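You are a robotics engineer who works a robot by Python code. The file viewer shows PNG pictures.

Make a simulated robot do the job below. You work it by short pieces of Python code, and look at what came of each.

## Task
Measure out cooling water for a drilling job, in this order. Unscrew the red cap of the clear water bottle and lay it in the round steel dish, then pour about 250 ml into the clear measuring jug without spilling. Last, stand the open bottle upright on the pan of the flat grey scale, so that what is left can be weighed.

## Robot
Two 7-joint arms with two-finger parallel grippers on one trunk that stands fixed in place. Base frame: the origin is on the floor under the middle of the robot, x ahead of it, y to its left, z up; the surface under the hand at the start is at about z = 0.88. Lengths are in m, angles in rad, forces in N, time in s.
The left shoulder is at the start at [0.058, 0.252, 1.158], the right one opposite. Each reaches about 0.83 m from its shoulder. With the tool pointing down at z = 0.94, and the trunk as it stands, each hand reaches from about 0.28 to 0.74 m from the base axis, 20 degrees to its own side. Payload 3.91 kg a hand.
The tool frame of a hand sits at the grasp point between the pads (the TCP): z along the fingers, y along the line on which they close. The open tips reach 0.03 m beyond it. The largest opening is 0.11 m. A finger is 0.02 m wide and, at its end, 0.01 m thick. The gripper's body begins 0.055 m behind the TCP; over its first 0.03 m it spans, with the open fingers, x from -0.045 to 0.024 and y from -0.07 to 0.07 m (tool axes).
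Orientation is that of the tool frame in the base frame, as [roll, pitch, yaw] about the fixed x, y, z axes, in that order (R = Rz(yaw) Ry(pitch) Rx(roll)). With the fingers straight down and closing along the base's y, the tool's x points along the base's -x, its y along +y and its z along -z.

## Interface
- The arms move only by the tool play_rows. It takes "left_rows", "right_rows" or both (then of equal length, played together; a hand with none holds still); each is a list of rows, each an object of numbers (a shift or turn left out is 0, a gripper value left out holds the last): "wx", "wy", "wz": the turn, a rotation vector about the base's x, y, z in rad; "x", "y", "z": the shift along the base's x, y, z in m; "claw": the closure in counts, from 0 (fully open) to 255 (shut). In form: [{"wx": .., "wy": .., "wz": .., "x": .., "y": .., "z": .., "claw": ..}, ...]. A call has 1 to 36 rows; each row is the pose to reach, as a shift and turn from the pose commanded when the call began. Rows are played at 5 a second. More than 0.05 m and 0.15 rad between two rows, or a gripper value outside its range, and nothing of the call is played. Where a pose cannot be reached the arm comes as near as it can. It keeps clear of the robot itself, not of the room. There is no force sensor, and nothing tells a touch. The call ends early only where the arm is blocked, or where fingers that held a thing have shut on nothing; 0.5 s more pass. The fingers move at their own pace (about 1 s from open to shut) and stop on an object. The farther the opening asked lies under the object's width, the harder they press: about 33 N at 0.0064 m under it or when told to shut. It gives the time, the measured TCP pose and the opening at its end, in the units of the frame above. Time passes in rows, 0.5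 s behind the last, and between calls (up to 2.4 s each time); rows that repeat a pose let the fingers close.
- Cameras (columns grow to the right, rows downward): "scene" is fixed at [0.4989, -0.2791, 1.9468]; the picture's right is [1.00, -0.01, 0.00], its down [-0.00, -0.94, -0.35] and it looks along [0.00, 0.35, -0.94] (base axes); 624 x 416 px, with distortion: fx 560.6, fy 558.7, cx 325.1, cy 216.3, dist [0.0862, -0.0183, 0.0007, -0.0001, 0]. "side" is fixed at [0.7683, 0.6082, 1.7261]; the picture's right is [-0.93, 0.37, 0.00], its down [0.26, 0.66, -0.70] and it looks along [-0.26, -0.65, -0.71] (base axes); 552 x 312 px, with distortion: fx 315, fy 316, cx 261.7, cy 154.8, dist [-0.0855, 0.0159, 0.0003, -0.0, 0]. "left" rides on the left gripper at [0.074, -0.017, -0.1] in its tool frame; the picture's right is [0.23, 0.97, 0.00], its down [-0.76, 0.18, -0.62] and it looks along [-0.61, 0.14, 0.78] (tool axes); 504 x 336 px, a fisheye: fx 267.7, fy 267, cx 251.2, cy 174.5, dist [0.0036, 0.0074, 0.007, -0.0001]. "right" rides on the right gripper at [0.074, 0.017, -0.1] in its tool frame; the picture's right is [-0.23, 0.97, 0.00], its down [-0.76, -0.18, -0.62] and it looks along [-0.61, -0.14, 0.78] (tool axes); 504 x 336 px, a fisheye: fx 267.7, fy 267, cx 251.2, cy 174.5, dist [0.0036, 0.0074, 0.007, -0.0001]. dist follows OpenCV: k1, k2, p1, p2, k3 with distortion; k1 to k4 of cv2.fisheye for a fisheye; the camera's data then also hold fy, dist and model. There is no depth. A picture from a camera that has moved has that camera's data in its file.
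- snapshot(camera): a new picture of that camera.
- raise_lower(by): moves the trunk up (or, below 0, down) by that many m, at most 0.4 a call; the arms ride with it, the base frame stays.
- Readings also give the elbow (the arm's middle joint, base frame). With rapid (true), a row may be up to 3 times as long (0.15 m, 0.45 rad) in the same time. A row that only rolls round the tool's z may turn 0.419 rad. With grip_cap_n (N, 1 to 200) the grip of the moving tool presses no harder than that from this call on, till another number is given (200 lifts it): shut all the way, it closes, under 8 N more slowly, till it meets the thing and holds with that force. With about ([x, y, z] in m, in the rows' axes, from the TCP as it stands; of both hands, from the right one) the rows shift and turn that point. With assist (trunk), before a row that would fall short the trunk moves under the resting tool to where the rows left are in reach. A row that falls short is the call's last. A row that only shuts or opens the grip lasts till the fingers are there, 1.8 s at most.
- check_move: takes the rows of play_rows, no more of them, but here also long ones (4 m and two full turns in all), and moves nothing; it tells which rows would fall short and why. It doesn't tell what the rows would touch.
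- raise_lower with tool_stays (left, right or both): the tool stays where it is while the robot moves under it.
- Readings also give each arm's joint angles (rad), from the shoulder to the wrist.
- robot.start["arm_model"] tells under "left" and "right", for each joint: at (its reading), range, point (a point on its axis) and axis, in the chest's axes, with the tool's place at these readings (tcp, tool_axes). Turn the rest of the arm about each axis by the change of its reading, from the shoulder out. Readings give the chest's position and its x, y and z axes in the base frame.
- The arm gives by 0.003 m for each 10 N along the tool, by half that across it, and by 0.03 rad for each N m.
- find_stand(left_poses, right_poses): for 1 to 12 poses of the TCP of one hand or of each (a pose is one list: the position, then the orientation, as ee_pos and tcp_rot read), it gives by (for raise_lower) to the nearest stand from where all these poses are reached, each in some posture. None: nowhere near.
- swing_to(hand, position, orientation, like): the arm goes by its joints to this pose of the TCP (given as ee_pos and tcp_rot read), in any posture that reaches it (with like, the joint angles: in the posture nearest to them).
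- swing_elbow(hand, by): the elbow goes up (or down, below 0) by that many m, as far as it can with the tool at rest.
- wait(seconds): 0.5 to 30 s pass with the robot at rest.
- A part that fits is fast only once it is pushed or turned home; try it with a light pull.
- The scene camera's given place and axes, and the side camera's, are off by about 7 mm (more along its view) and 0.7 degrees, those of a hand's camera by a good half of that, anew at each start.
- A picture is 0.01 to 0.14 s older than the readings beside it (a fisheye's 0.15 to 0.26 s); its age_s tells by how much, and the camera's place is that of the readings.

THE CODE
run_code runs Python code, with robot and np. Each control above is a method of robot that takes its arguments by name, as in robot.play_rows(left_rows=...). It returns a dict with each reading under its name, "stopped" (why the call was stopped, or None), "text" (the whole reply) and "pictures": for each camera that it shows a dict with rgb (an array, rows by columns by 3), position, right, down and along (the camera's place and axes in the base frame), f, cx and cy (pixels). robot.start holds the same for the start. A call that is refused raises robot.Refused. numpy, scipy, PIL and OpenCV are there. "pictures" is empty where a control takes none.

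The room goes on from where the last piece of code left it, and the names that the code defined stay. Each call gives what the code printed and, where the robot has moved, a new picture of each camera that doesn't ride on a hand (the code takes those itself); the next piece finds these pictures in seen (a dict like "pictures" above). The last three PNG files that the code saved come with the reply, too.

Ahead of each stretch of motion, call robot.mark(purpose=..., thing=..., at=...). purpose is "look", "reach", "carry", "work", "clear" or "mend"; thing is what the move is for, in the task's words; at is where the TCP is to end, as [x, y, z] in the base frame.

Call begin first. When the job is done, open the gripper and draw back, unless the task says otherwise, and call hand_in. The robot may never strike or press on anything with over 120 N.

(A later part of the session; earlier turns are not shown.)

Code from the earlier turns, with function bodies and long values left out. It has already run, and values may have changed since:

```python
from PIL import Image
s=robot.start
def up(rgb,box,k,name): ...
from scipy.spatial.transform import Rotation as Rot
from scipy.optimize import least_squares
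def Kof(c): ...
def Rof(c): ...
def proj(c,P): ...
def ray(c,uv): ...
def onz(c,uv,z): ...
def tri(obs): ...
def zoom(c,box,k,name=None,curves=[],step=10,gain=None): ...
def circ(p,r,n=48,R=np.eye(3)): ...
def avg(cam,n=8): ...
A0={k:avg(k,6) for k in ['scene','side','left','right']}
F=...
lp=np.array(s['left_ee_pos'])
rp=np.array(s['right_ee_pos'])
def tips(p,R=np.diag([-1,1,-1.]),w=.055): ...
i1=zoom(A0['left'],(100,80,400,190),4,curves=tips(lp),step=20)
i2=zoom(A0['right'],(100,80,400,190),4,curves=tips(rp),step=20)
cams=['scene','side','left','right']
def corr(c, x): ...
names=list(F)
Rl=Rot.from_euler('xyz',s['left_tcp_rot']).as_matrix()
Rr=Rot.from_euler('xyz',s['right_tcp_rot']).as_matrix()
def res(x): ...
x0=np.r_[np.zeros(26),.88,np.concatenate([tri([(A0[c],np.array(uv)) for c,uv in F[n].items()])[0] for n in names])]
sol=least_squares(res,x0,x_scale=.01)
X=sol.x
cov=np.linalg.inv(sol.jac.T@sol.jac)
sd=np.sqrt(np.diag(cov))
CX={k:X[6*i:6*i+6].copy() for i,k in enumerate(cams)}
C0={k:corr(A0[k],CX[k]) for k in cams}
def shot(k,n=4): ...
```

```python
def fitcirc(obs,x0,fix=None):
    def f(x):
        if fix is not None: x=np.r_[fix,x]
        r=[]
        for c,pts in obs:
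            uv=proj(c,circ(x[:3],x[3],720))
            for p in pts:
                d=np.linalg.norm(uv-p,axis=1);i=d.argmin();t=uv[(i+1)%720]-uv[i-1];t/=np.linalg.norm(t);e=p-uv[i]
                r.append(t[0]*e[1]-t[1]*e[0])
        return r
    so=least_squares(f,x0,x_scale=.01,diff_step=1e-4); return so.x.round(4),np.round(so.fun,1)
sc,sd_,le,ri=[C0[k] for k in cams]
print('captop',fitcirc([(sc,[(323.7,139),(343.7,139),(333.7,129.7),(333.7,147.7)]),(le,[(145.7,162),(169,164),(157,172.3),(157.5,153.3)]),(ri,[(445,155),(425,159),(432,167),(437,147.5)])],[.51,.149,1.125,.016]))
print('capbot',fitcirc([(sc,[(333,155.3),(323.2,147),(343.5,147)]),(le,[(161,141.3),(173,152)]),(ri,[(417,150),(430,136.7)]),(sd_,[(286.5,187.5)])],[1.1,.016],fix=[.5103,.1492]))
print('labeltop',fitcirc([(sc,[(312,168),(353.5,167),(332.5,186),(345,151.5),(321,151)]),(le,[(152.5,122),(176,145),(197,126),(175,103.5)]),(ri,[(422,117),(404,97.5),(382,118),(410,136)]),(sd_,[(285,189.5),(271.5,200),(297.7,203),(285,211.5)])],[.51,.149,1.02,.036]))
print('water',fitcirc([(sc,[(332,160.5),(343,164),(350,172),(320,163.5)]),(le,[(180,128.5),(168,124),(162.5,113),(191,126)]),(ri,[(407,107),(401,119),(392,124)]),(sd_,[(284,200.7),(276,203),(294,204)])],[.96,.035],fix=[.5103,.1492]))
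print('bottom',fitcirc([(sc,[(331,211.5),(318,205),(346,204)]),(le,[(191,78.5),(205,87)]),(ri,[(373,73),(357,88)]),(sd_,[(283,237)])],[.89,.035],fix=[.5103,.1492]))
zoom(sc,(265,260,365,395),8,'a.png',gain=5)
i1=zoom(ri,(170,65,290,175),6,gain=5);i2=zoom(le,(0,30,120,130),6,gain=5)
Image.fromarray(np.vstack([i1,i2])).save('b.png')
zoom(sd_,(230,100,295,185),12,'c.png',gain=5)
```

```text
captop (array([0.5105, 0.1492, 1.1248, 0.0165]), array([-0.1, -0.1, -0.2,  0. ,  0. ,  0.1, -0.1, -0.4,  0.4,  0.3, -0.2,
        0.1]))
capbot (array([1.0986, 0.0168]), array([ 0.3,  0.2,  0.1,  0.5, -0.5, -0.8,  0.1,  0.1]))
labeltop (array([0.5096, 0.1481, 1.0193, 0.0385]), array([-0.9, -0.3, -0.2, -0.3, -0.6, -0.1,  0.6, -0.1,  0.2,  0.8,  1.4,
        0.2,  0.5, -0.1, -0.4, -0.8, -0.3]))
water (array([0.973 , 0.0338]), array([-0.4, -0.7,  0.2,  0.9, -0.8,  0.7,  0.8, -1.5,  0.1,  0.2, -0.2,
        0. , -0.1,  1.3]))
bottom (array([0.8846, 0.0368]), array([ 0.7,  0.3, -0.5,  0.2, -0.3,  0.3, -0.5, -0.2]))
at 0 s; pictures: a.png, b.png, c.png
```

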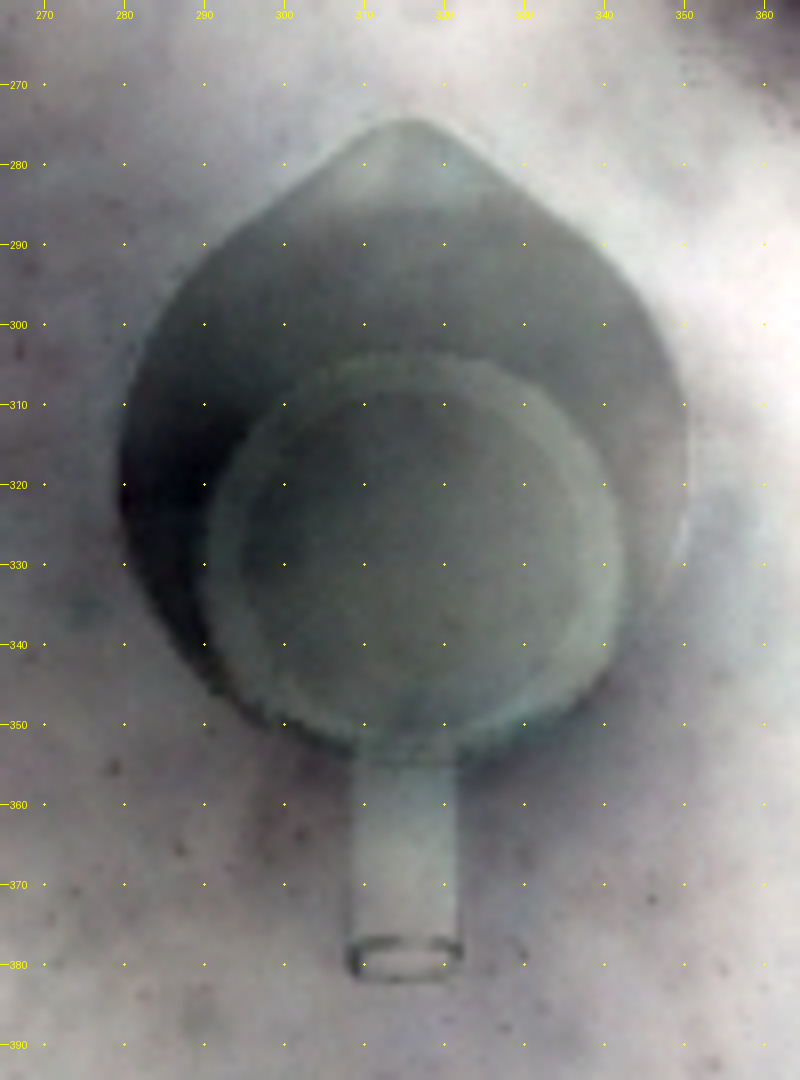

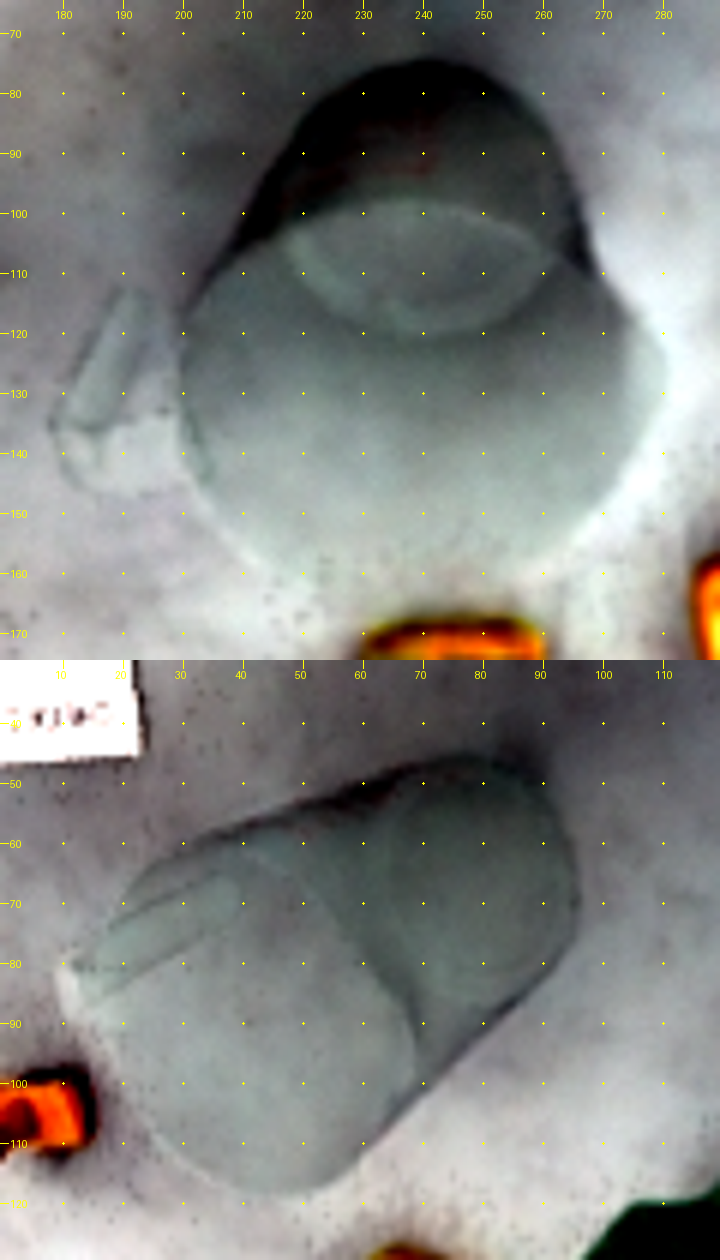

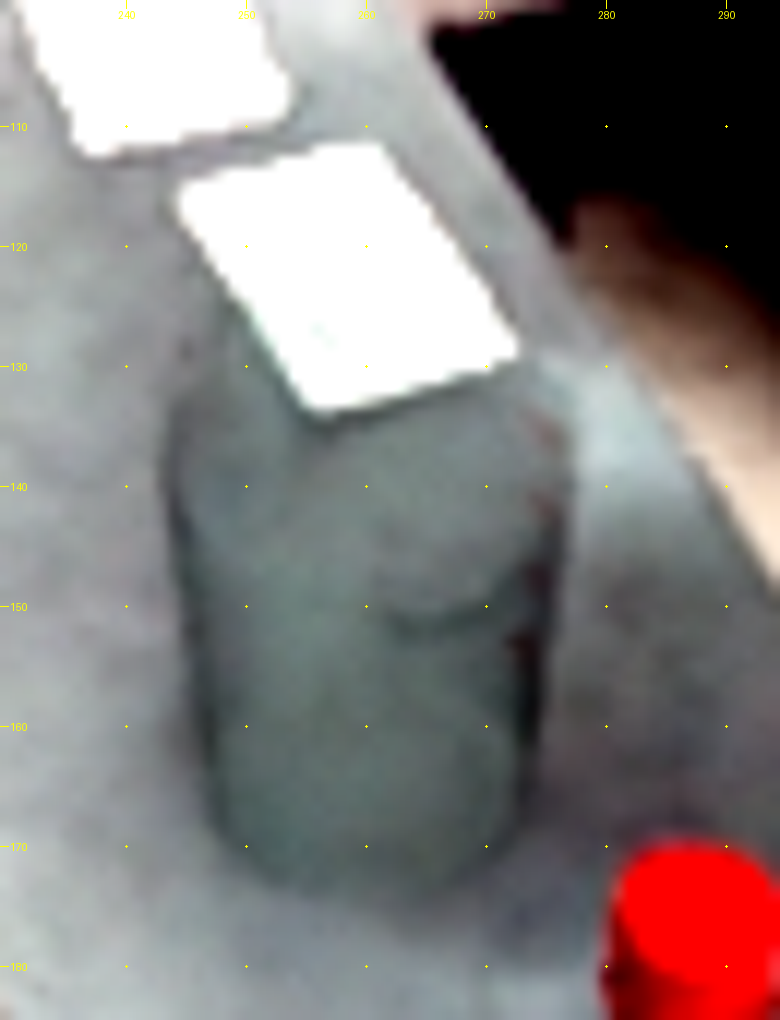

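```python
print('rim',fitcirc([(sc,[(279.2,319),(350.8,318),(284.7,300),(345.5,300),(285.7,340),(300,352),(347,335)]),(ri,[(199.3,126),(237,97.5),(220,101),(254,101.5),(209,108),(212,156),(260,156)]),(le,[(45,118.5),(28,112),(18,96),(25,63),(45,62.5)]),(sd_,[(243,137),(277,136)])],[.48,-.12,1.03,.06]))
print('jbot',fitcirc([(sc,[(290.3,329),(342.7,329),(316,303.3),(298,310),(335,310.5)]),(ri,[(241,74.3),(241,120.3),(225,115),(256,114),(255,79.5)]),(le,[(96,68),(80,45),(91,53)]),(sd_,[(260,174.5),(249,170)])],[.48,-.12,.885,.05]))
print('spout',tri([(sc,np.array((315.7,274.4))),(ri,np.array((280.5,126))),(le,np.array((68.5,97)))]))
print('dish',fitcirc([(sc,[(355.3,227),(434,227),(395,190),(396,264)]),(ri,[(309.3,155),(338,180),(340,121),(320,176)]),(sd_,[(236,191.5),(260.5,212),(212.5,214),(236,233)])],[.64,.07,.91,.075]))
print('dishbot',fitcirc([(sc,[(361,231),(425.5,232),(393,200.3)]),(sd_,[(217,216),(237,201)]),(ri,[(338,168),(325,166)])],[.64,.07,.885,.065]))
for uv in [(428.5,149.5),(536,149.5),(548,228),(434.5,228)]: print(onz(sc,uv,.8985).round(4))
for uv in [(449,175),(450,200)]: print('disp',onz(sc,uv,.8985).round(4))
print('edge',onz(sc,(243,100),.881),onz(sc,(229,400),.881))
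print('spray',tri([(sc,np.array((618,200))),(sd_,np.array((109,186)))]))
print('fixture',tri([(sc,np.array((353.5,30))),(le,np.array((380,142)))]))
zoom(le,(270,70,440,250),6,'a.png',step=20)
zoom(sc,(280,0,460,110),6,'b.png',step=20)
BX=np.array([.5103,.149])
i1=zoom(le,(135,70,220,180),8,gain=2.5);i2=zoom(ri,(350,65,455,175),8,gain=2.5)
Image.fromarray(np.hstack([i1,i2])).save('c.png')
```

```text
rim (array([ 0.4788, -0.1236,  1.0211,  0.0586]), array([-0. , -0.1, -0.6, -0.7,  0.7,  1.1,  0.5, -1.6,  0.9, -0.2,  1.3,
       -0.8, -0.7, -0.9,  0.4,  1.8,  1.1, -0.8,  0. , -0.3, -0.4]))
jbot (array([ 0.4782, -0.122 ,  0.8803,  0.049 ]), array([-0.4,  0.4, -0.4,  0.2,  0.3,  0.6,  0.4, -0.4, -0.3,  0.4, -0.1,
       -0.1, -0.4, -0.3, -0.2]))
spout (array([ 0.48156132, -0.05264408,  1.02346529]), [array([ 1.1, -0.1]), array([0.9, 0.7]), array([-0.5, -1.7])])
dish (array([0.6292, 0.0678, 0.9185, 0.0757]), array([-0.3,  0. , -0.1, -0.2, -0.6,  0.3,  1.2,  0.4,  0.4, -0.8, -0.3,
        0.1]))
dishbot (array([0.6303, 0.0695, 0.8887, 0.0635]), array([ 0. , -0.1, -0. ,  0.1, -0.1,  0.1, -0.1]))
[0.7092 0.2412 0.8985]
[0.9263 0.2389 0.8985]
[0.9275 0.0697 0.8985]
[0.7098 0.0704 0.8985]
disp [0.7467 0.1835 0.8985]
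disp [0.7445 0.1291 0.8985]
edge [0.31980794 0.37063131 0.881     ] [ 0.32354512 -0.24555147  0.881     ]
spray (array([0.93729733, 0.0343545 , 1.13728201]), [array([-0., -0.]), array([-0., -0.])])
fixture (array([0.57378952, 0.68620637, 0.73825204]), [array([ 0.9, -7.9]), array([-4.9, -3.7])])
at 0 s; pictures: a.png, b.png, c.png
```

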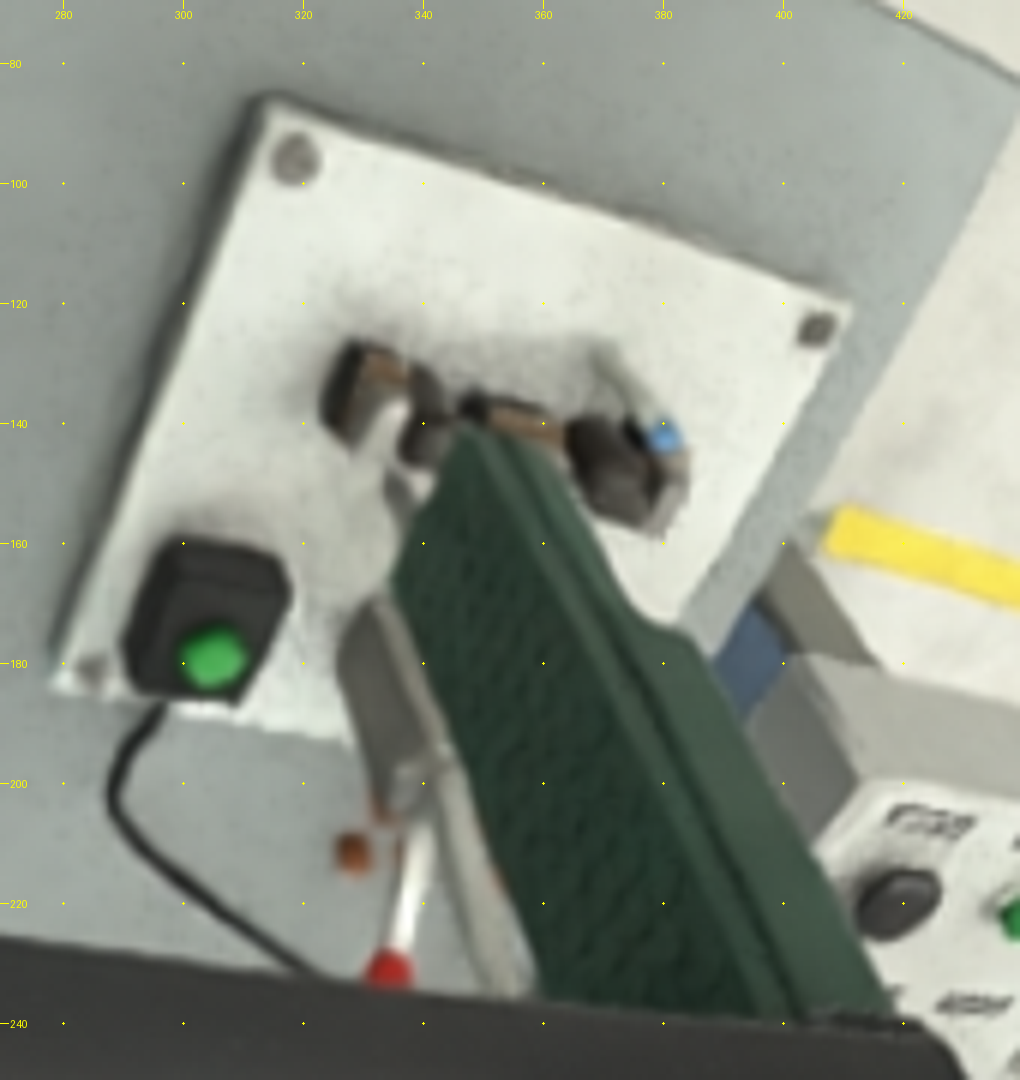

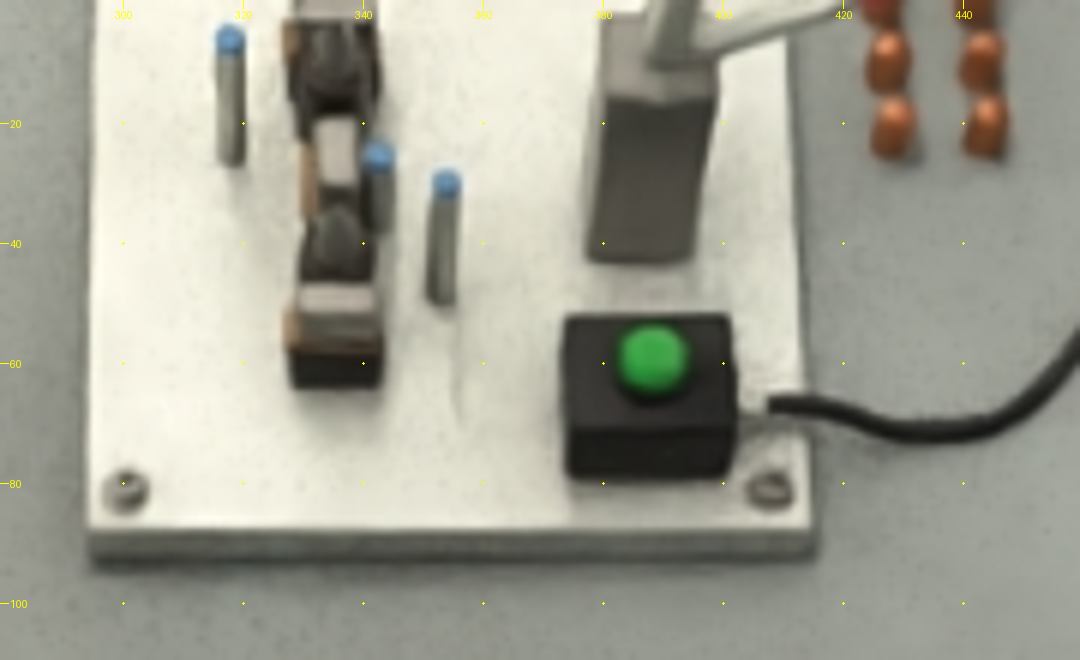

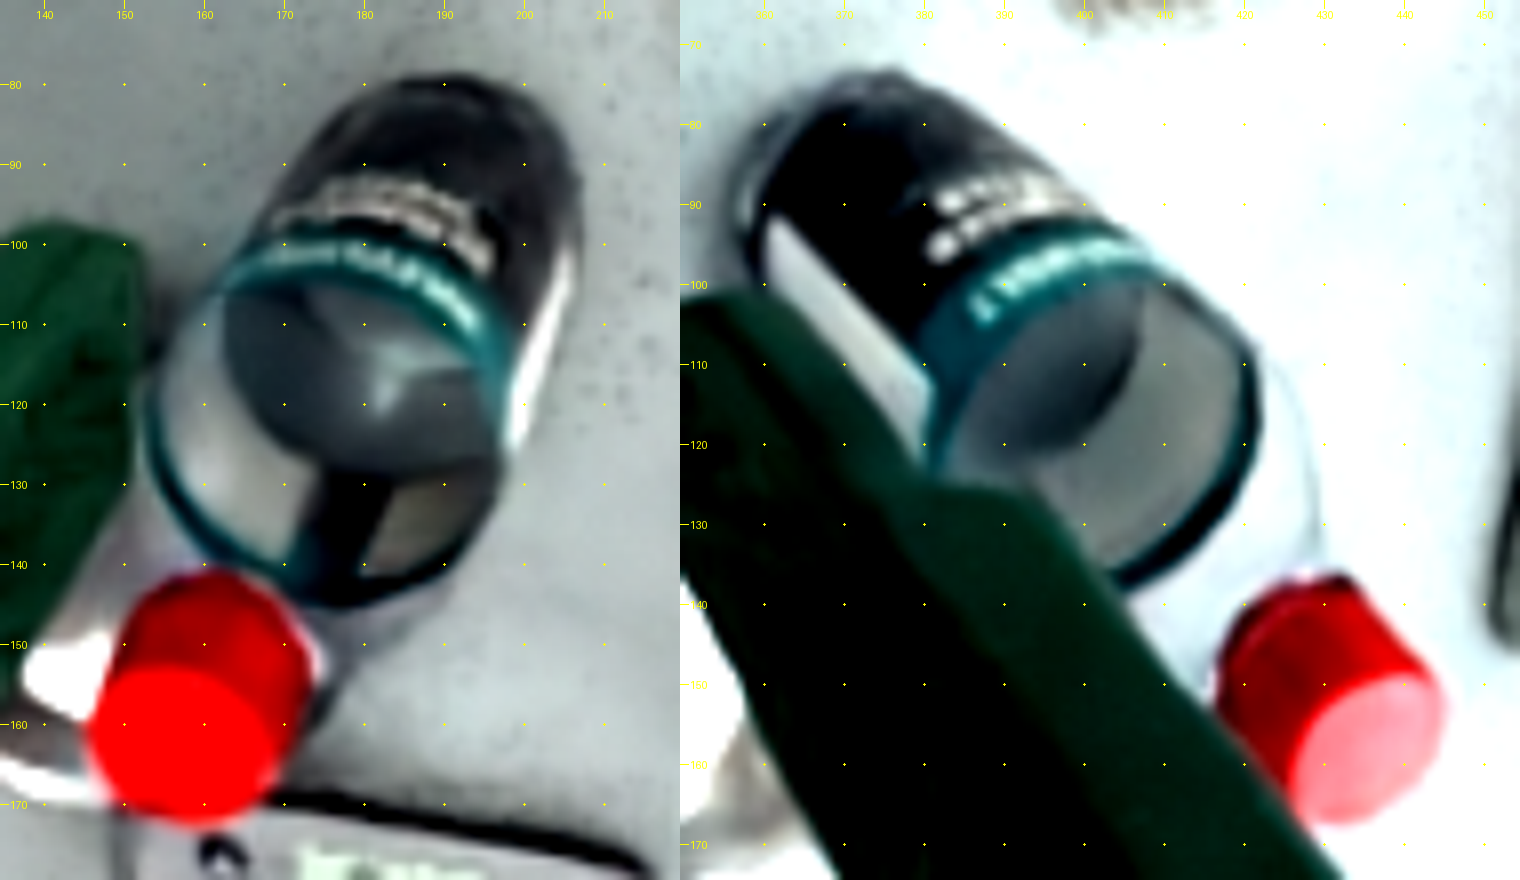

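```python
AM=s['arm_model']; CH=(np.array(s['chest position']),np.array(s['chest axes']).T)
def fk(h,q,ch=None):
    ch=ch or CH; m=AM[h]; R=np.eye(3);t=np.zeros(3);pts=[]
    for i in range(7):
        a=np.array(m['axis'][i]);p=np.array(m['point'][i]); pts.append(ch[0]+ch[1]@(R@p+t))
        Ri=Rot.from_rotvec(a/np.linalg.norm(a)*(q[i]-m['at'][i])).as_matrix()
        t=R@(p-Ri@p)+t;R=R@Ri
    return ch[0]+ch[1]@(R@np.array(m['tcp'])+t), ch[1]@R@np.array(m['tool_axes']).T, np.array(pts)
print(fk('left',s['left_joint angles'])[:2])
def ik(h,p,R,q0,w=.01):
    lo,hi=np.array(AM[h]['range']).T
    def f(q):
        a,B,_=fk(h,q); return np.r_[(a-p)*3,Rot.from_matrix(B@R.T).as_rotvec(),w*(q-q0)]
    so=least_squares(f,np.clip(q0,lo+.02,hi-.02),bounds=(lo+.01,hi-.01)); return so.x,np.linalg.norm(so.fun[:6])
def RZ(a): return Rot.from_rotvec([0,0,a]).as_matrix()
def RY(a): return Rot.from_rotvec([0,a,0]).as_matrix()
def RX(a): return Rot.from_rotvec([a,0,0]).as_matrix()
D=np.diag([-1,1,-1.]); rad=np.radians
def Rside(psi,dip): return RZ(psi)@RY(-(np.pi/2-dip))@D
CMD={'left':[lp.copy(),Rl.copy()],'right':[rp.copy(),Rr.copy()]}
def torows(h,poses):
    p0,R0=CMD[h];rows=[]
    for P in poses:
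        w=Rot.from_matrix(P[1]@R0.T).as_rotvec();d=P[0]-p0
        r=dict(x=d[0],y=d[1],z=d[2],wx=w[0],wy=w[1],wz=w[2]); r={k:float(v) for k,v in r.items()}
        if len(P)>2 and P[2] is not None: r['claw']=float(P[2])
        rows.append(r)
    return rows
def slerp(A,B,u): return Rot.from_rotvec(u*Rot.from_matrix(B@A.T).as_rotvec()).as_matrix()@A
def ss(u): u=np.clip(u,0,1); return u*u*(3-2*u)
def bez(P,u):
    P=[np.array(p,float) for p in P]
    while len(P)>1: P=[a*(1-u)+b*u for a,b in zip(P[:-1],P[1:])]
    return P[0]
DIP=rad(15)
for psi in [-30,-45]:
    psi=rad(psi);Rg=Rside(psi,DIP);g=np.r_[BX,.985]-.007*Rg[:,2];pre=g-.09*Rg[:,2]
    poses=[(bez([lp,lp+[0,.02,-.12],pre-.05*Rg[:,2],pre],u),slerp(Rl,Rg,u)) for u in np.linspace(0,1,7)[1:]]+[(g,Rg),(g+[0,0,.08],Rg)]
    pp=rad(-30)
    for th in [30,60,80,100]:
        poses.append((np.array([.54,.02,1.07]),RZ(pp)@RX(rad(th))@Rside(0,DIP)))
    poses+=[(np.array([.6,.1,1.07]),Rside(pp,DIP)),(np.array([.825,.157,1.003]),Rside(rad(-20),DIP))]
    print(robot.check_move(left_rows=torows('left',poses))['text'])
    q=np.array(s['left_joint angles'])
    for p,R in poses:
        q,e=ik('left',p,R,q); print(q.round(2),round(e,4),fk('left',q)[2][3].round(3))
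def eul(R): return list(map(float,Rot.from_matrix(R).as_euler('xyz')))
print(robot.find_stand(right_poses=[[.5103,.149,1.132]+eul(D),[.5103,.149,1.175]+eul(D),[.62,.062,.917]+eul(D)])['text'])
for p in [[.5103,.149,1.132],[.5103,.149,1.165],[.5103,.149,1.18],[.63,.068,.917],[.6,.05,.917]]:
    q,e=ik('right',np.array(p),D,np.array(s['right_joint angles']));print(p,q.round(2),e)
    print(robot.check_move(right_rows=torows('right',[(np.array(p),D)]))['text'])
```

```text
(array([0.35764235, 0.24187899, 1.30395965]), array([[-1.00004711e+00, -2.25102895e-04,  4.78946211e-04],
       [-2.08635222e-04,  9.99999955e-01,  4.09036329e-04],
       [-4.79039479e-04,  3.78156474e-04, -1.00004705e+00]]))
left hand would fall short: row 3, 4, 5, 6, 7, 8, 9, 10, 11, 12, 13, 14 (row 3: joint 4 at its end (1 is at the shoulder); short by 0.019 m and 0.07 rad; another posture of the arm reaches the last pose; with assist the robot looks for a place from which the rows are in reach)
[ 0.2   2.26  0.89  2.09  2.3  -1.48  0.87] 0.0001 [0.128 0.495 1.378]
[ 0.18  2.1   0.84  2.36  2.   -1.23  0.97] 0.0001 [0.123 0.529 1.335]
[ 0.08  2.    0.74  2.5   1.6  -1.    1.07] 0.0519 [0.133 0.547 1.299]
[-0.14  1.96  0.64  2.5   1.08 -0.75  1.18] 0.1451 [0.156 0.553 1.267]
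[-0.56  1.89  0.72  2.5   0.26 -0.64  1.53] 0.1424 [0.174 0.562 1.209]
[-0.88  1.91  0.81  2.5  -0.41 -0.74  1.85] 0.0606 [0.189 0.559 1.172]
[-0.97  2.19  0.91  2.31 -0.34 -0.84  1.94] 0.0001 [0.271 0.509 1.177]
[-0.7   2.16  0.91  2.39 -0.05 -0.78  1.84] 0.0001 [0.252 0.515 1.229]
[-1.14  2.56  1.42  2.19  0.11 -1.18  1.08] 0.0419 [0.352 0.412 1.154]
[-1.14  2.56  1.37  2.21 -0.03 -1.28  0.64] 0.0885 [0.351 0.412 1.153]
[-1.14  2.56  1.33  2.21 -0.14 -1.32  0.36] 0.1091 [0.351 0.412 1.151]
[-1.14  2.56  1.28  2.21 -0.27 -1.34  0.08] 0.1192 [0.351 0.412 1.15 ]
[-1.14  2.34  1.45  2.03  0.22 -0.71  1.43] 0.0002 [0.312 0.47  1.155]
[-1.14  2.56  1.28  1.26  0.08 -0.28  1.66] 0.1856 [0.351 0.412 1.15 ]
left hand would fall short: row 4, 5, 6, 9, 10, 11, 12, 13, 14 (row 4: joint 4 at its end (1 is at the shoulder); short by 0.044 m and 0.192 rad; another posture of the arm reaches the last pose; with assist the robot looks for a place from which the rows are in reach)
[ 0.19  2.24  0.9   2.08  2.31 -1.48  0.83] 0.0001 [0.129 0.5   1.372]
[ 0.16  2.03  0.84  2.32  2.02 -1.23  0.83] 0.0001 [0.123 0.54  1.316]
[ 0.05  1.84  0.74  2.49  1.64 -1.    0.83] 0.0001 [0.118 0.568 1.251]
[-0.11  1.73  0.61  2.5   1.27 -0.71  0.74] 0.0399 [0.114 0.579 1.205]
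[-0.41  1.68  0.62  2.5   0.66 -0.41  0.96] 0.0013 [0.115 0.581 1.177]
[-1.08  1.72  1.11  2.39 -0.3  -0.21  1.64] 0.0014 [0.133 0.578 1.151]
[-1.14  2.05  1.14  2.21 -0.43 -0.37  1.84] 0.0002 [0.235 0.535 1.146]
[-0.75  2.05  0.96  2.28 -0.11 -0.34  1.75] 0.0002 [0.226 0.537 1.21 ]
[-1.14  2.56  1.42  2.19  0.11 -1.18  1.08] 0.0419 [0.352 0.412 1.154]
[-1.14  2.56  1.37  2.21 -0.03 -1.28  0.64] 0.0885 [0.351 0.412 1.153]
[-1.14  2.56  1.33  2.21 -0.14 -1.32  0.36] 0.1091 [0.351 0.412 1.151]
[-1.14  2.56  1.28  2.21 -0.27 -1.34  0.08] 0.1192 [0.351 0.412 1.15 ]
[-1.14  2.34  1.45  2.03  0.22 -0.71  1.43] 0.0002 [0.312 0.47  1.155]
[-1.14  2.56  1.28  1.26  0.08 -0.28  1.66] 0.1856 [0.351 0.412 1.15 ]
by: None
[0.5103, 0.149, 1.132] [ 2.33 -0.38 -1.52  0.65 -1.33  1.76 -2.08] 0.0008473667144686473
right hand would fall short: row 1 (row 1: the arm would meet the robot's body; short by 0.055 m and 0.0 rad; no clear posture reaches the last pose from here; it does with the tool turned by [0.262, 0.0, 0.0] rad about the base axes; with assist the robot looks for a place from which the rows are in reach)
[0.5103, 0.149, 1.165] [ 2.41 -0.39 -1.56  0.6  -1.23  1.79 -2.11] 0.016809333761359357
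right hand would fall short: row 1 (row 1: the arm would meet the robot's body; short by 0.061 m and 0.0 rad; no clear posture reaches the last pose from here; it does with the tool turned by [0.192, -0.192, 0.0] rad about the base axes; with assist the robot looks for a place from which the rows are in reach)
[0.5103, 0.149, 1.18] [ 2.44 -0.39 -1.56  0.59 -1.21  1.8  -2.12] 0.027010605558244243
right hand would fall short: row 1 (row 1: the arm would meet the robot's body; short by 0.069 m and 0.0 rad; no clear posture reaches the last pose from here; it does with the tool turned by [0.524, 0.0, 0.0] rad about the base axes; with assist the robot looks for a place from which the rows are in reach)
[0.63, 0.068, 0.917] [ 1.92 -0.39 -1.65  0.24 -1.55  1.47 -2.51] 0.039018738990545004
right hand would fall short: row 1 (row 1: the arm would meet the robot's body; short by 0.031 m and 0.0 rad; no clear posture reaches the last pose from here; it does with the tool turned by [0.367, -0.367, 0.0] rad about the base axes; with assist the robot looks for a place from which the rows are in reach)
[0.6, 0.05, 0.917] [ 1.95 -0.18 -1.7   0.69 -1.51  1.46 -2.27] 0.0007500488595637713
every row is in reach
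at 0 s; pictures: scene, side
```

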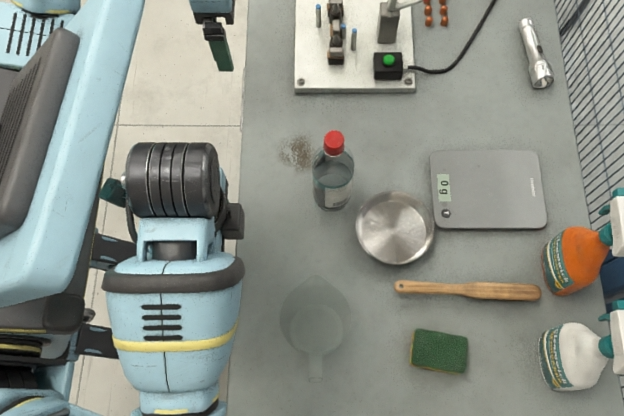

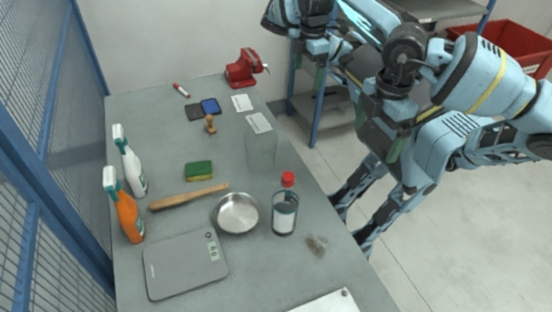

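```python
for p in [[.46,.06,1.15],[.46,.06,1.20],[.48,.04,1.20],[.46,.03,1.20],[.44,.03,1.20],[.5,.05,1.20],[.61,.055,.917],[.615,.05,.917],[.61,.055,1.0],[.61,.055,1.1]]:
    print(p,robot.check_move(right_rows=torows('right',[(np.array(p),D)]))['text'][:130])
def seq(psi,pp,ps):
    psi,pp,ps=rad([psi,pp,ps]);Rg=Rside(psi,DIP);g=np.r_[BX,.985]-.007*Rg[:,2];pre=g-.09*Rg[:,2]
    poses=[(pre,Rg),(g,Rg),(np.array([.465,.05,1.0]),Rg)]
    d=np.array([np.sin(pp),-np.cos(pp),0])
    for th in [30,60,80,100]:
        poses.append((np.array([.479,-.123,1.07])-.15*d,RZ(pp)@RX(rad(th))@Rside(0,DIP)))
    poses+=[(np.array([.55,.03,1.07]),RZ(pp)@RX(rad(50))@Rside(0,DIP)),(np.array([.6,.1,1.07]),Rside(pp,DIP)),(np.array([.825,.157,1.003]),Rside(ps,DIP))]
    return poses
ql0=np.array(s['left_joint angles'])
for psi in [-35,-50]:
  for seed in [[.3,.8,-.5,2.2,0,.5,0],[.3,.8,-.5,2.2,1.5,-.5,0],[.3,.8,-.5,2.2,-1.5,.5,1.5]]:
    q=np.array(seed);print(psi,seed)
    for p,R in seq(psi,-30,-20):
        q,e=ik('left',p,R,q); print(q.round(2),round(e,4),fk('left',q)[2][3].round(3))
```

```text
[0.46, 0.06, 1.15] every row is in reach
[0.46, 0.06, 1.2] every row is in reach
[0.48, 0.04, 1.2] every row is in reach
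[0.46, 0.03, 1.2] every row is in reach
[0.44, 0.03, 1.2] every row is in reach
[0.5, 0.05, 1.2] every row is in reach
[0.61, 0.055, 0.917] every row is in reach
[0.615, 0.05, 0.917] every row is in reach
[0.61, 0.055, 1.0] every row is in reach
[0.61, 0.055, 1.1] right hand would fall short: row 1 (row 1: the arm would meet the robot's body; short by 0.023 m and 0.0 rad; no clear posture rea
-35 [0.3, 0.8, -0.5, 2.2, 0, 0.5, 0]
[ 0.47  1.07 -0.3   2.5   0.49 -0.61  0.58] 0.0168 [0.092 0.54  0.992]
[ 0.76  0.78 -0.54  2.28  0.46 -0.73  0.45] 0.0001 [0.161 0.476 0.934]
[ 0.8   0.45 -0.71  2.37  0.15 -1.04  0.49] 0.0001 [0.189 0.381 0.88 ]
[ 1.2   0.27 -0.87  2.1  -0.01 -1.25  0.21] 0.0001 [0.3   0.318 0.939]
[ 1.31  0.33 -1.06  2.09 -0.19 -1.28 -0.05] 0.0 [0.316 0.336 0.964]
[ 1.38  0.37 -1.19  2.07 -0.3  -1.28 -0.23] 0.0 [0.325 0.346 0.982]
[ 1.45  0.4  -1.32  2.06 -0.41 -1.27 -0.41] 0.0 [0.333 0.357 1.   ]
[ 1.25  0.37 -0.97  2.15 -0.1  -1.26  0.02] 0.0001 [0.302 0.351 0.954]
[ 1.1   0.4  -0.53  2.03  0.45 -1.04  0.33] 0.0001 [0.272 0.369 0.931]
[ 1.48  0.19 -0.61  0.88  0.69 -0.46 -0.07] 0.0007 [0.356 0.299 1.016]
-35 [0.3, 0.8, -0.5, 2.2, 1.5, -0.5, 0]
[ 0.37  0.74 -0.07  2.5   0.74 -0.82  0.14] 0.0168 [0.072 0.475 0.91 ]
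[ 0.61  0.53 -0.3   2.28  0.6  -0.88  0.09] 0.0001 [0.139 0.412 0.877]
[ 0.63  0.23 -0.52  2.37  0.22 -1.1   0.16] 0.0001 [0.148 0.315 0.844]
[ 1.04  0.1  -0.69  2.1  -0.05 -1.24 -0.06] 0.0001 [0.267 0.268 0.899]
[ 1.13  0.21 -0.87  2.09 -0.23 -1.23 -0.29] 0.0 [0.285 0.299 0.918]
[ 1.19  0.27 -0.99  2.07 -0.35 -1.21 -0.45] 0.0 [0.295 0.318 0.933]
[ 1.26  0.34 -1.11  2.06 -0.45 -1.18 -0.61] 0.0 [0.304 0.337 0.95 ]
[ 1.07  0.23 -0.77  2.15 -0.13 -1.23 -0.23] 0.0001 [0.271 0.307 0.908]
[ 0.99  0.17 -0.32  2.03  0.43 -1.16  0.05] 0.0001 [0.258 0.299 0.895]
[ 1.43  0.08 -0.32  0.88  0.61 -0.54 -0.29] 0.0006 [0.352 0.27  1.002]
-35 [0.3, 0.8, -0.5, 2.2, -1.5, 0.5, 1.5]
[ 0.9   1.33 -0.84  2.5   0.07 -0.52  1.16] 0.0167 [0.122 0.57  1.077]
[ 1.11  1.01 -1.    2.28  0.17 -0.62  0.97] 0.0001 [0.195 0.522 1.016]
[ 1.14  0.69 -1.09  2.37  0.03 -1.    0.95] 0.0001 [0.247 0.443 0.961]
[ 1.51  0.44 -1.2   2.1   0.05 -1.24  0.59] 0.0001 [0.339 0.369 1.021]
[ 1.63  0.44 -1.4   2.09 -0.11 -1.33  0.3 ] 0.0 [0.353 0.367 1.051]
[ 1.71  0.43 -1.53  2.07 -0.21 -1.36  0.1 ] 0.0 [0.359 0.365 1.07 ]
[ 1.79  0.43 -1.66  2.06 -0.32 -1.38 -0.09] 0.0 [0.365 0.364 1.089]
[ 1.59  0.51 -1.33  2.15 -0.04 -1.29  0.4 ] 0.0001 [0.339 0.39  1.044]
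[ 1.41  0.69 -0.97  2.03  0.41 -0.86  0.8 ] 0.0001 [0.294 0.445 1.022]
[ 1.67  0.34 -1.19  0.88  0.71 -0.29  0.48] 0.0008 [0.367 0.337 1.065]
-50 [0.3, 0.8, -0.5, 2.2, 0, 0.5, 0]
[ 0.76  1.36 -0.6   2.32  1.31 -0.21 -0.07] 0.0013 [0.11  0.574 1.084]
[ 0.92  0.95 -0.68  2.16  1.04 -0.47  0.02] 0.0002 [0.175 0.513 0.986]
[ 0.87  0.6  -0.69  2.3   0.58 -0.82  0.26] 0.0002 [0.201 0.425 0.911]
[ 1.2   0.26 -0.86  2.1  -0.01 -1.25  0.19] 0.0002 [0.298 0.316 0.936]
[ 1.3   0.33 -1.05  2.09 -0.19 -1.28 -0.06] 0.0 [0.315 0.334 0.962]
[ 1.37  0.36 -1.18  2.07 -0.31 -1.28 -0.24] 0.0 [0.324 0.345 0.979]
[ 1.44  0.4  -1.3   2.06 -0.42 -1.26 -0.42] 0.0 [0.331 0.356 0.998]
[ 1.24  0.37 -0.96  2.15 -0.1  -1.26  0.01] 0.0001 [0.301 0.349 0.951]
[ 1.1   0.39 -0.52  2.03  0.45 -1.05  0.31] 0.0001 [0.271 0.365 0.928]
[ 1.48  0.19 -0.59  0.88  0.68 -0.46 -0.08] 0.0007 [0.356 0.298 1.015]
-50 [0.3, 0.8, -0.5, 2.2, 1.5, -0.5, 0]
[ 0.46  1.11 -0.18  2.32  1.39 -0.48 -0.26] 0.0001 [0.092 0.549 1.009]
[ 0.75  0.77 -0.42  2.16  1.1  -0.67 -0.18] 0.0002 [0.16  0.476 0.933]
[ 0.75  0.45 -0.53  2.3   0.65 -0.93  0.05] 0.0002 [0.178 0.383 0.876]
[ 1.08  0.15 -0.73  2.1  -0.04 -1.25  0.01] 0.0002 [0.276 0.282 0.908]
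[ 1.17  0.24 -0.92  2.09 -0.22 -1.24 -0.22] 0.0 [0.293 0.309 0.929]
[ 1.24  0.3  -1.04  2.07 -0.34 -1.23 -0.39] 0.0 [0.303 0.327 0.945]
[ 1.3   0.36 -1.16  2.06 -0.45 -1.2  -0.56] 0.0 [0.312 0.343 0.962]
[ 1.11  0.27 -0.82  2.15 -0.13 -1.24 -0.16] 0.0001 [0.279 0.319 0.918]
[ 1.01  0.23 -0.37  2.03  0.44 -1.13  0.12] 0.0001 [0.261 0.317 0.902]
[ 1.44  0.11 -0.39  0.88  0.63 -0.52 -0.24] 0.0006 [0.353 0.277 1.004]
-50 [0.3, 0.8, -0.5, 2.2, -1.5, 0.5, 1.5]
[ 1.94  1.44 -1.88  2.32 -0.35 -0.04  1.67] 0.0039 [0.13  0.578 1.145]
[ 1.87  1.12 -1.84  2.16 -0.34 -0.2   1.7 ] 0.0001 [0.225 0.54  1.129]
[ 1.92  0.85 -1.89  2.3  -0.18 -0.61  1.62] 0.0001 [0.297 0.484 1.131]
[ 2.19  0.45 -1.92  2.1   0.14 -1.18  1.28] 0.0002 [0.367 0.371 1.206]
[ 2.3   0.32 -2.09  2.09  0.08 -1.34  1.  ] 0.0 [0.371 0.333 1.241]
[ 2.37  0.23 -2.22  2.07  0.04 -1.43  0.82] 0.0 [0.371 0.305 1.262]
[ 2.43  0.13 -2.34  2.06 -0.   -1.51  0.64] 0.0 [0.369 0.275 1.279]
[ 2.29  0.43 -2.07  2.15  0.08 -1.28  1.11] 0.0001 [0.362 0.367 1.236]
[ 2.1   0.78 -1.82  2.03  0.17 -0.7   1.55] 0.0001 [0.314 0.467 1.177]
[ 1.92  0.36 -1.82  0.88  0.18 -0.16  1.56] 0.0005 [0.378 0.341 1.127]
at 0 s; pictures: scene, side
```

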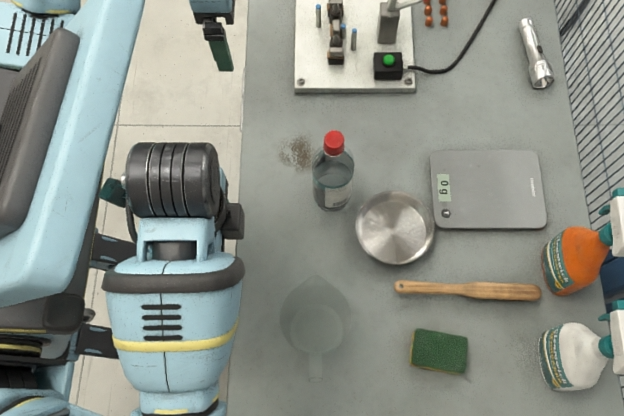

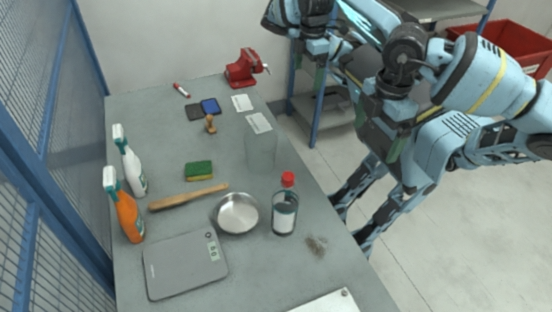

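```python
PSI=rad(-40);Rg=Rside(PSI,DIP);g=np.r_[BX,.985]-.007*Rg[:,2];pre=g-.095*Rg[:,2]+[0,0,.01]
HP=np.array([[a,b,.03] for a in(-.01,.01) for b in(-.065,-.055,.055,.065)]+[[a,b,-.055] for a in(-.045,.024) for b in(-.07,0,.07)]+[[.095,-.017,-.1]])
for seed in [[.8,1.35,-.7,2.4,.4,-.4,.8],[1.0,1.35,-.95,2.4,.2,-.4,1.1]]:
    qp,e=ik('left',pre,Rg,np.array(seed));print(qp.round(2),e,pre)
    for u in np.linspace(0,1,11):
        p,R,pts=fk('left',ql0*(1-u)+qp*u);H=p+HP@R.T
        print(p.round(3),R[:,2].round(2),'el',pts[3].round(2),'wr',pts[5].round(2),'d',round(np.linalg.norm(H[:,:2]-BX,axis=1).min()-.038,3),round(H[:,2].min(),3))
```

```text
[ 0.74  1.37 -0.6   2.48  0.34 -0.39  0.93] 0.00011220827592262121 [0.4348259  0.21233029 1.02139954]
[0.358 0.242 1.304] [ 0.  0. -1.] el [0.14 0.45 1.42] wr [0.36 0.24 1.49] d 0.072 1.274
[0.396 0.3   1.274] [ 0.16  0.03 -0.99] el [0.13 0.48 1.39] wr [0.36 0.29 1.46] d 0.073 1.242
[0.425 0.356 1.242] [ 0.3   0.08 -0.95] el [0.11 0.51 1.37] wr [0.37 0.34 1.42] d 0.111 1.209
[0.447 0.401 1.206] [ 0.42  0.12 -0.9 ] el [0.1  0.53 1.34] wr [0.37 0.38 1.38] d 0.152 1.174
[0.463 0.432 1.168] [ 0.53  0.14 -0.84] el [0.09 0.55 1.31] wr [0.36 0.41 1.33] d 0.178 1.136
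[0.475 0.443 1.128] [ 0.62  0.12 -0.77] el [0.08 0.57 1.27] wr [0.36 0.42 1.27] d 0.187 1.097
[0.484 0.432 1.09 ] [ 0.71  0.05 -0.7 ] el [0.08 0.58 1.24] wr [0.35 0.42 1.22] d 0.176 1.061
[0.487 0.4   1.057] [ 0.78 -0.07 -0.62] el [0.08 0.58 1.2 ] wr [0.34 0.41 1.17] d 0.146 1.031
[0.483 0.349 1.033] [ 0.82 -0.23 -0.52] el [0.09 0.59 1.16] wr [0.33 0.39 1.13] d 0.092 1.004
[0.466 0.284 1.021] [ 0.81 -0.42 -0.4 ] el [0.1  0.58 1.12] wr [0.31 0.36 1.1 ] d 0.04 0.974
[0.435 0.212 1.021] [ 0.74 -0.62 -0.26] el [0.11 0.57 1.09] wr [0.29 0.33 1.07] d 0.049 0.956
[ 1.01  1.42 -0.91  2.48  0.17 -0.37  1.12] 3.6008902104374895e-05 [0.4348259  0.21233029 1.02139954]
[0.358 0.242 1.304] [ 0.  0. -1.] el [0.14 0.45 1.42] wr [0.36 0.24 1.49] d 0.072 1.274
[0.396 0.308 1.277] [ 0.18  0.06 -0.98] el [0.12 0.48 1.4 ] wr [0.36 0.3  1.46] d 0.078 1.244
[0.425 0.372 1.248] [ 0.33  0.13 -0.94] el [0.1  0.5  1.37] wr [0.36 0.35 1.43] d 0.128 1.214
[0.444 0.425 1.215] [ 0.45  0.19 -0.87] el [0.09 0.53 1.35] wr [0.36 0.39 1.38] d 0.174 1.181
[0.459 0.461 1.178] [ 0.55  0.22 -0.8 ] el [0.07 0.55 1.31] wr [0.35 0.42 1.33] d 0.202 1.145
[0.471 0.474 1.138] [ 0.65  0.21 -0.73] el [0.07 0.56 1.28] wr [0.35 0.43 1.28] d 0.214 1.108
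[0.482 0.462 1.1  ] [ 0.74  0.14 -0.66] el [0.07 0.58 1.24] wr [0.34 0.44 1.22] d 0.204 1.071
[0.489 0.425 1.066] [ 0.82  0.01 -0.57] el [0.07 0.58 1.21] wr [0.33 0.42 1.17] d 0.172 1.04
[0.486 0.367 1.04 ] [ 0.86 -0.17 -0.48] el [0.08 0.59 1.17] wr [0.32 0.4  1.13] d 0.11 1.005
[0.47  0.293 1.025] [ 0.84 -0.39 -0.38] el [0.09 0.58 1.14] wr [0.31 0.37 1.1 ] d 0.043 0.975
[0.435 0.212 1.021] [ 0.74 -0.62 -0.26] el [0.11 0.58 1.11] wr [0.29 0.33 1.07] d 0.049 0.956
at 0 s; pictures: none, as the robot has not moved
```

```python
def swingdev(h,q0,q1):
    ps=np.array([fk(h,q0*(1-u)+q1*u)[0] for u in np.linspace(0,1,21)]);a,b=ps[0],ps[-1];d=(b-a)/np.linalg.norm(b-a)
    return np.linalg.norm((ps-a)-np.outer((ps-a)@d,d),axis=1).max()
for psi,dip,back,z in [(-40,15,.095,1.02),(-43,18,.11,1.03),(-45,20,.12,1.04),(-40,20,.10,1.03),(-35,20,.09,1.02)]:
  for seed in [[.3,1.,-.1,2.4,.6,-.6,.5],[.5,1.2,-.3,2.4,.5,-.5,.7],[.7,1.3,-.6,2.4,.4,-.4,.8]]:
    R=Rside(rad(psi),rad(dip));p=np.r_[BX-back*np.array([np.cos(rad(psi)),np.sin(rad(psi))]),z]
    qp,e=ik('left',p,R,np.array(seed));print(psi,dip,p.round(3),qp.round(2),round(e,3),round(swingdev('left',ql0,qp),3),fk('left',qp)[2][3].round(2))
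```

```text
-40 15 [0.438 0.21  1.02 ] [ 0.45  1.11 -0.21  2.48  0.75 -0.55  0.39] 0.0 0.188 [0.09 0.55 1.01]
-40 15 [0.438 0.21  1.02 ] [ 0.55  1.25 -0.37  2.48  0.57 -0.46  0.64] 0.0 0.205 [0.1  0.56 1.05]
-40 15 [0.438 0.21  1.02 ] [ 0.7   1.33 -0.55  2.48  0.4  -0.41  0.85] 0.0 0.225 [0.11 0.57 1.07]
-43 18 [0.43  0.224 1.03 ] [ 0.42  1.29 -0.16  2.47  0.92 -0.46  0.36] 0.0 0.162 [0.09 0.57 1.06]
-43 18 [0.43  0.224 1.03 ] [ 0.58  1.41 -0.37  2.47  0.74 -0.36  0.59] 0.0 0.184 [0.09 0.58 1.1 ]
-43 18 [0.43  0.224 1.03 ] [ 0.79  1.47 -0.61  2.47  0.62 -0.32  0.74] 0.0 0.206 [0.1  0.58 1.12]
-45 20 [0.425 0.234 1.04 ] [ 0.38  1.45 -0.12  2.47  1.05 -0.36  0.34] 0.0 0.141 [0.09 0.58 1.11]
-45 20 [0.425 0.234 1.04 ] [ 0.57  1.52 -0.34  2.47  0.94 -0.29  0.47] 0.0 0.161 [0.09 0.58 1.14]
-45 20 [0.425 0.234 1.04 ] [ 0.8   1.54 -0.58  2.47  0.9  -0.27  0.52] 0.001 0.18 [0.09 0.58 1.14]
-40 20 [0.434 0.213 1.03 ] [ 0.52  1.15 -0.2   2.5   0.85 -0.67  0.39] 0.0 0.179 [0.1  0.55 1.02]
-40 20 [0.434 0.213 1.03 ] [ 0.65  1.29 -0.39  2.5   0.73 -0.56  0.59] 0.0 0.193 [0.11 0.57 1.07]
-40 20 [0.434 0.213 1.03 ] [ 0.83  1.37 -0.61  2.5   0.62 -0.5   0.74] 0.0 0.212 [0.11 0.58 1.09]
-35 20 [0.437 0.201 1.02 ] [ 0.57  1.   -0.27  2.5   0.68 -0.81  0.45] 0.027 0.205 [0.11 0.53 0.98]
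-35 20 [0.437 0.201 1.02 ] [ 0.68  1.15 -0.43  2.5   0.58 -0.71  0.64] 0.027 0.216 [0.12 0.55 1.02]
-35 20 [0.437 0.201 1.02 ] [ 0.83  1.24 -0.62  2.5   0.48 -0.65  0.81] 0.026 0.231 [0.13 0.56 1.05]
at 0 s; pictures: none, as the robot has not moved
```

```python
PSI=rad(-43);R=Rside(PSI,rad(18));p=np.r_[BX-.11*np.array([np.cos(PSI),np.sin(PSI)]),1.03]
qp,e=ik('left',p,R,np.array([.48,1.33,-.25,2.47,.83,-.42,.48]))
Rg=Rside(PSI,DIP);g=np.r_[BX,.985]-.007*Rg[:,2]
robot.mark(purpose='reach',thing='clear water bottle',at=list(map(float,g)))
r=robot.swing_to(hand='left',position=list(map(float,p)),orientation=eul(R),like=list(map(float,qp)))
print(r['text']); CMD['left']=[p,R]; print(eul(R),qp)
l1=shot('left')
zoom(l1,(0,0,504,336),2,'a.png',step=50,curves=[circ(np.r_[BX,z],.0375) for z in(.883,1.019)])
```

```text
t: 3.2
left_ee_pos: [0.4309, 0.2238, 1.0296]
left_tcp_rot: [-3.138, 1.256, 2.394]
left_grip_width: 0.1101
left_joint angles: [0.476, 1.361, -0.234, 2.477, 0.86, -0.403, 0.457]
left_elbow: [0.0906, 0.5773, 1.0813]
right_ee_pos: [0.358, -0.0721, 1.2783]
right_tcp_rot: [3.141, 0.001, 3.137]
right_grip_width: 0.1101
right_joint angles: [2.506, 0.358, -1.182, 1.698, -0.972, 2.012, -1.566]
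right_elbow: [0.3362, -0.3454, 1.3244]
trunk travel left (down, up): [-0.42, 0.095]
chest position: [0.0403, 0.0004, 1.166]
chest axes: [[0.9077, 0.0, -0.4195], [0.0, 1.0, -0.0001], [0.4195, 0.0001, 0.9077]]
[3.141592653589793, 1.2566370614359177, 2.391101075232231] [ 0.47816222  1.35628922 -0.24726115  2.47384276  0.83880502 -0.4016761
  0.46837059]
at 3 s; pictures: scene, side, a.png
```

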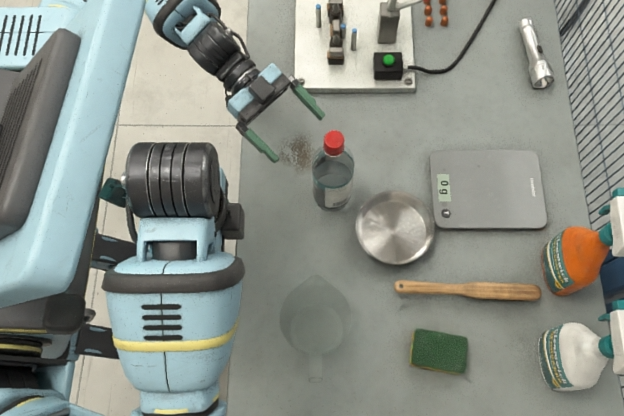

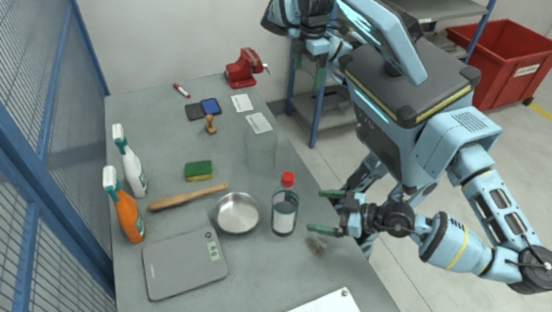

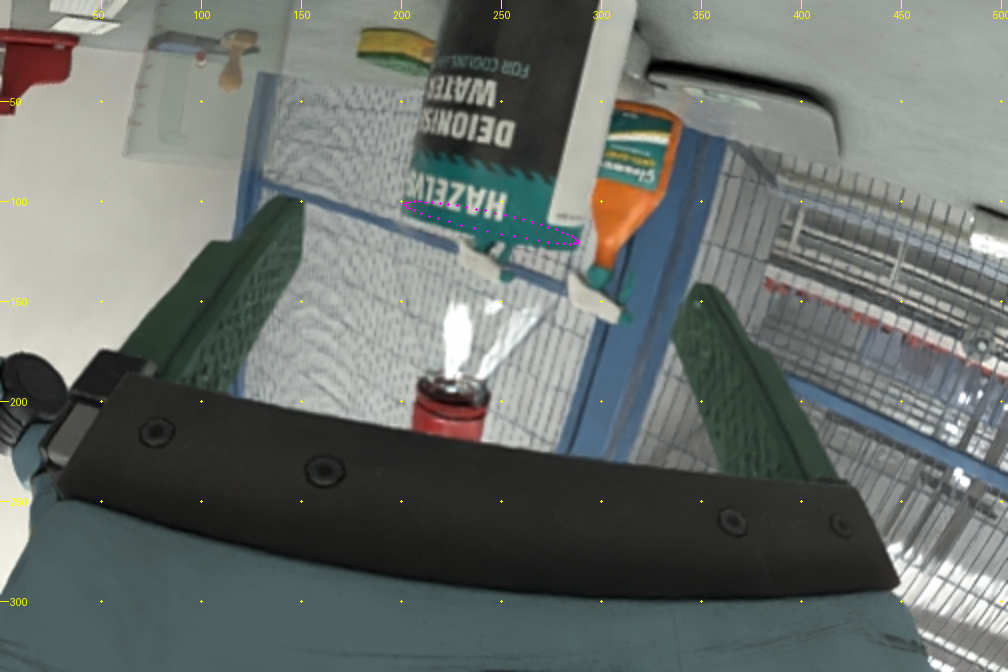

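```python
l1=shot('left',12)
zoom(l1,(185,90,310,225),9,'a.png',curves=[circ(np.r_[BX,z],r) for z,r in[(1.019,.0375),(1.0986,.0167)]])
zoom(l1,(50,0,160,100),11,'b.png',gain=2.5,curves=[circ([.4788,-.123,1.022],.0586)])
poses=[(g,Rg),(np.array([.47,.05,1.0]),Rg)]
pp=rad(-35);d=np.array([np.sin(pp),-np.cos(pp),0])
for th in [30,60,80,100]: poses.append((np.array([.479,-.123,1.07])-.15*d,RZ(pp)@RX(rad(th))@Rside(0,DIP)))
poses+=[(np.array([.55,.03,1.07]),RZ(pp)@RX(rad(50))@Rside(0,DIP)),(np.array([.6,.1,1.07]),Rside(pp,DIP)),(np.array([.825,.157,1.003]),Rside(rad(-20),DIP))]
print(robot.check_move(left_rows=torows('left',poses))['text'])
```

```text
every row is in reach
at 3 s; pictures: scene, side, a.png, b.png
```

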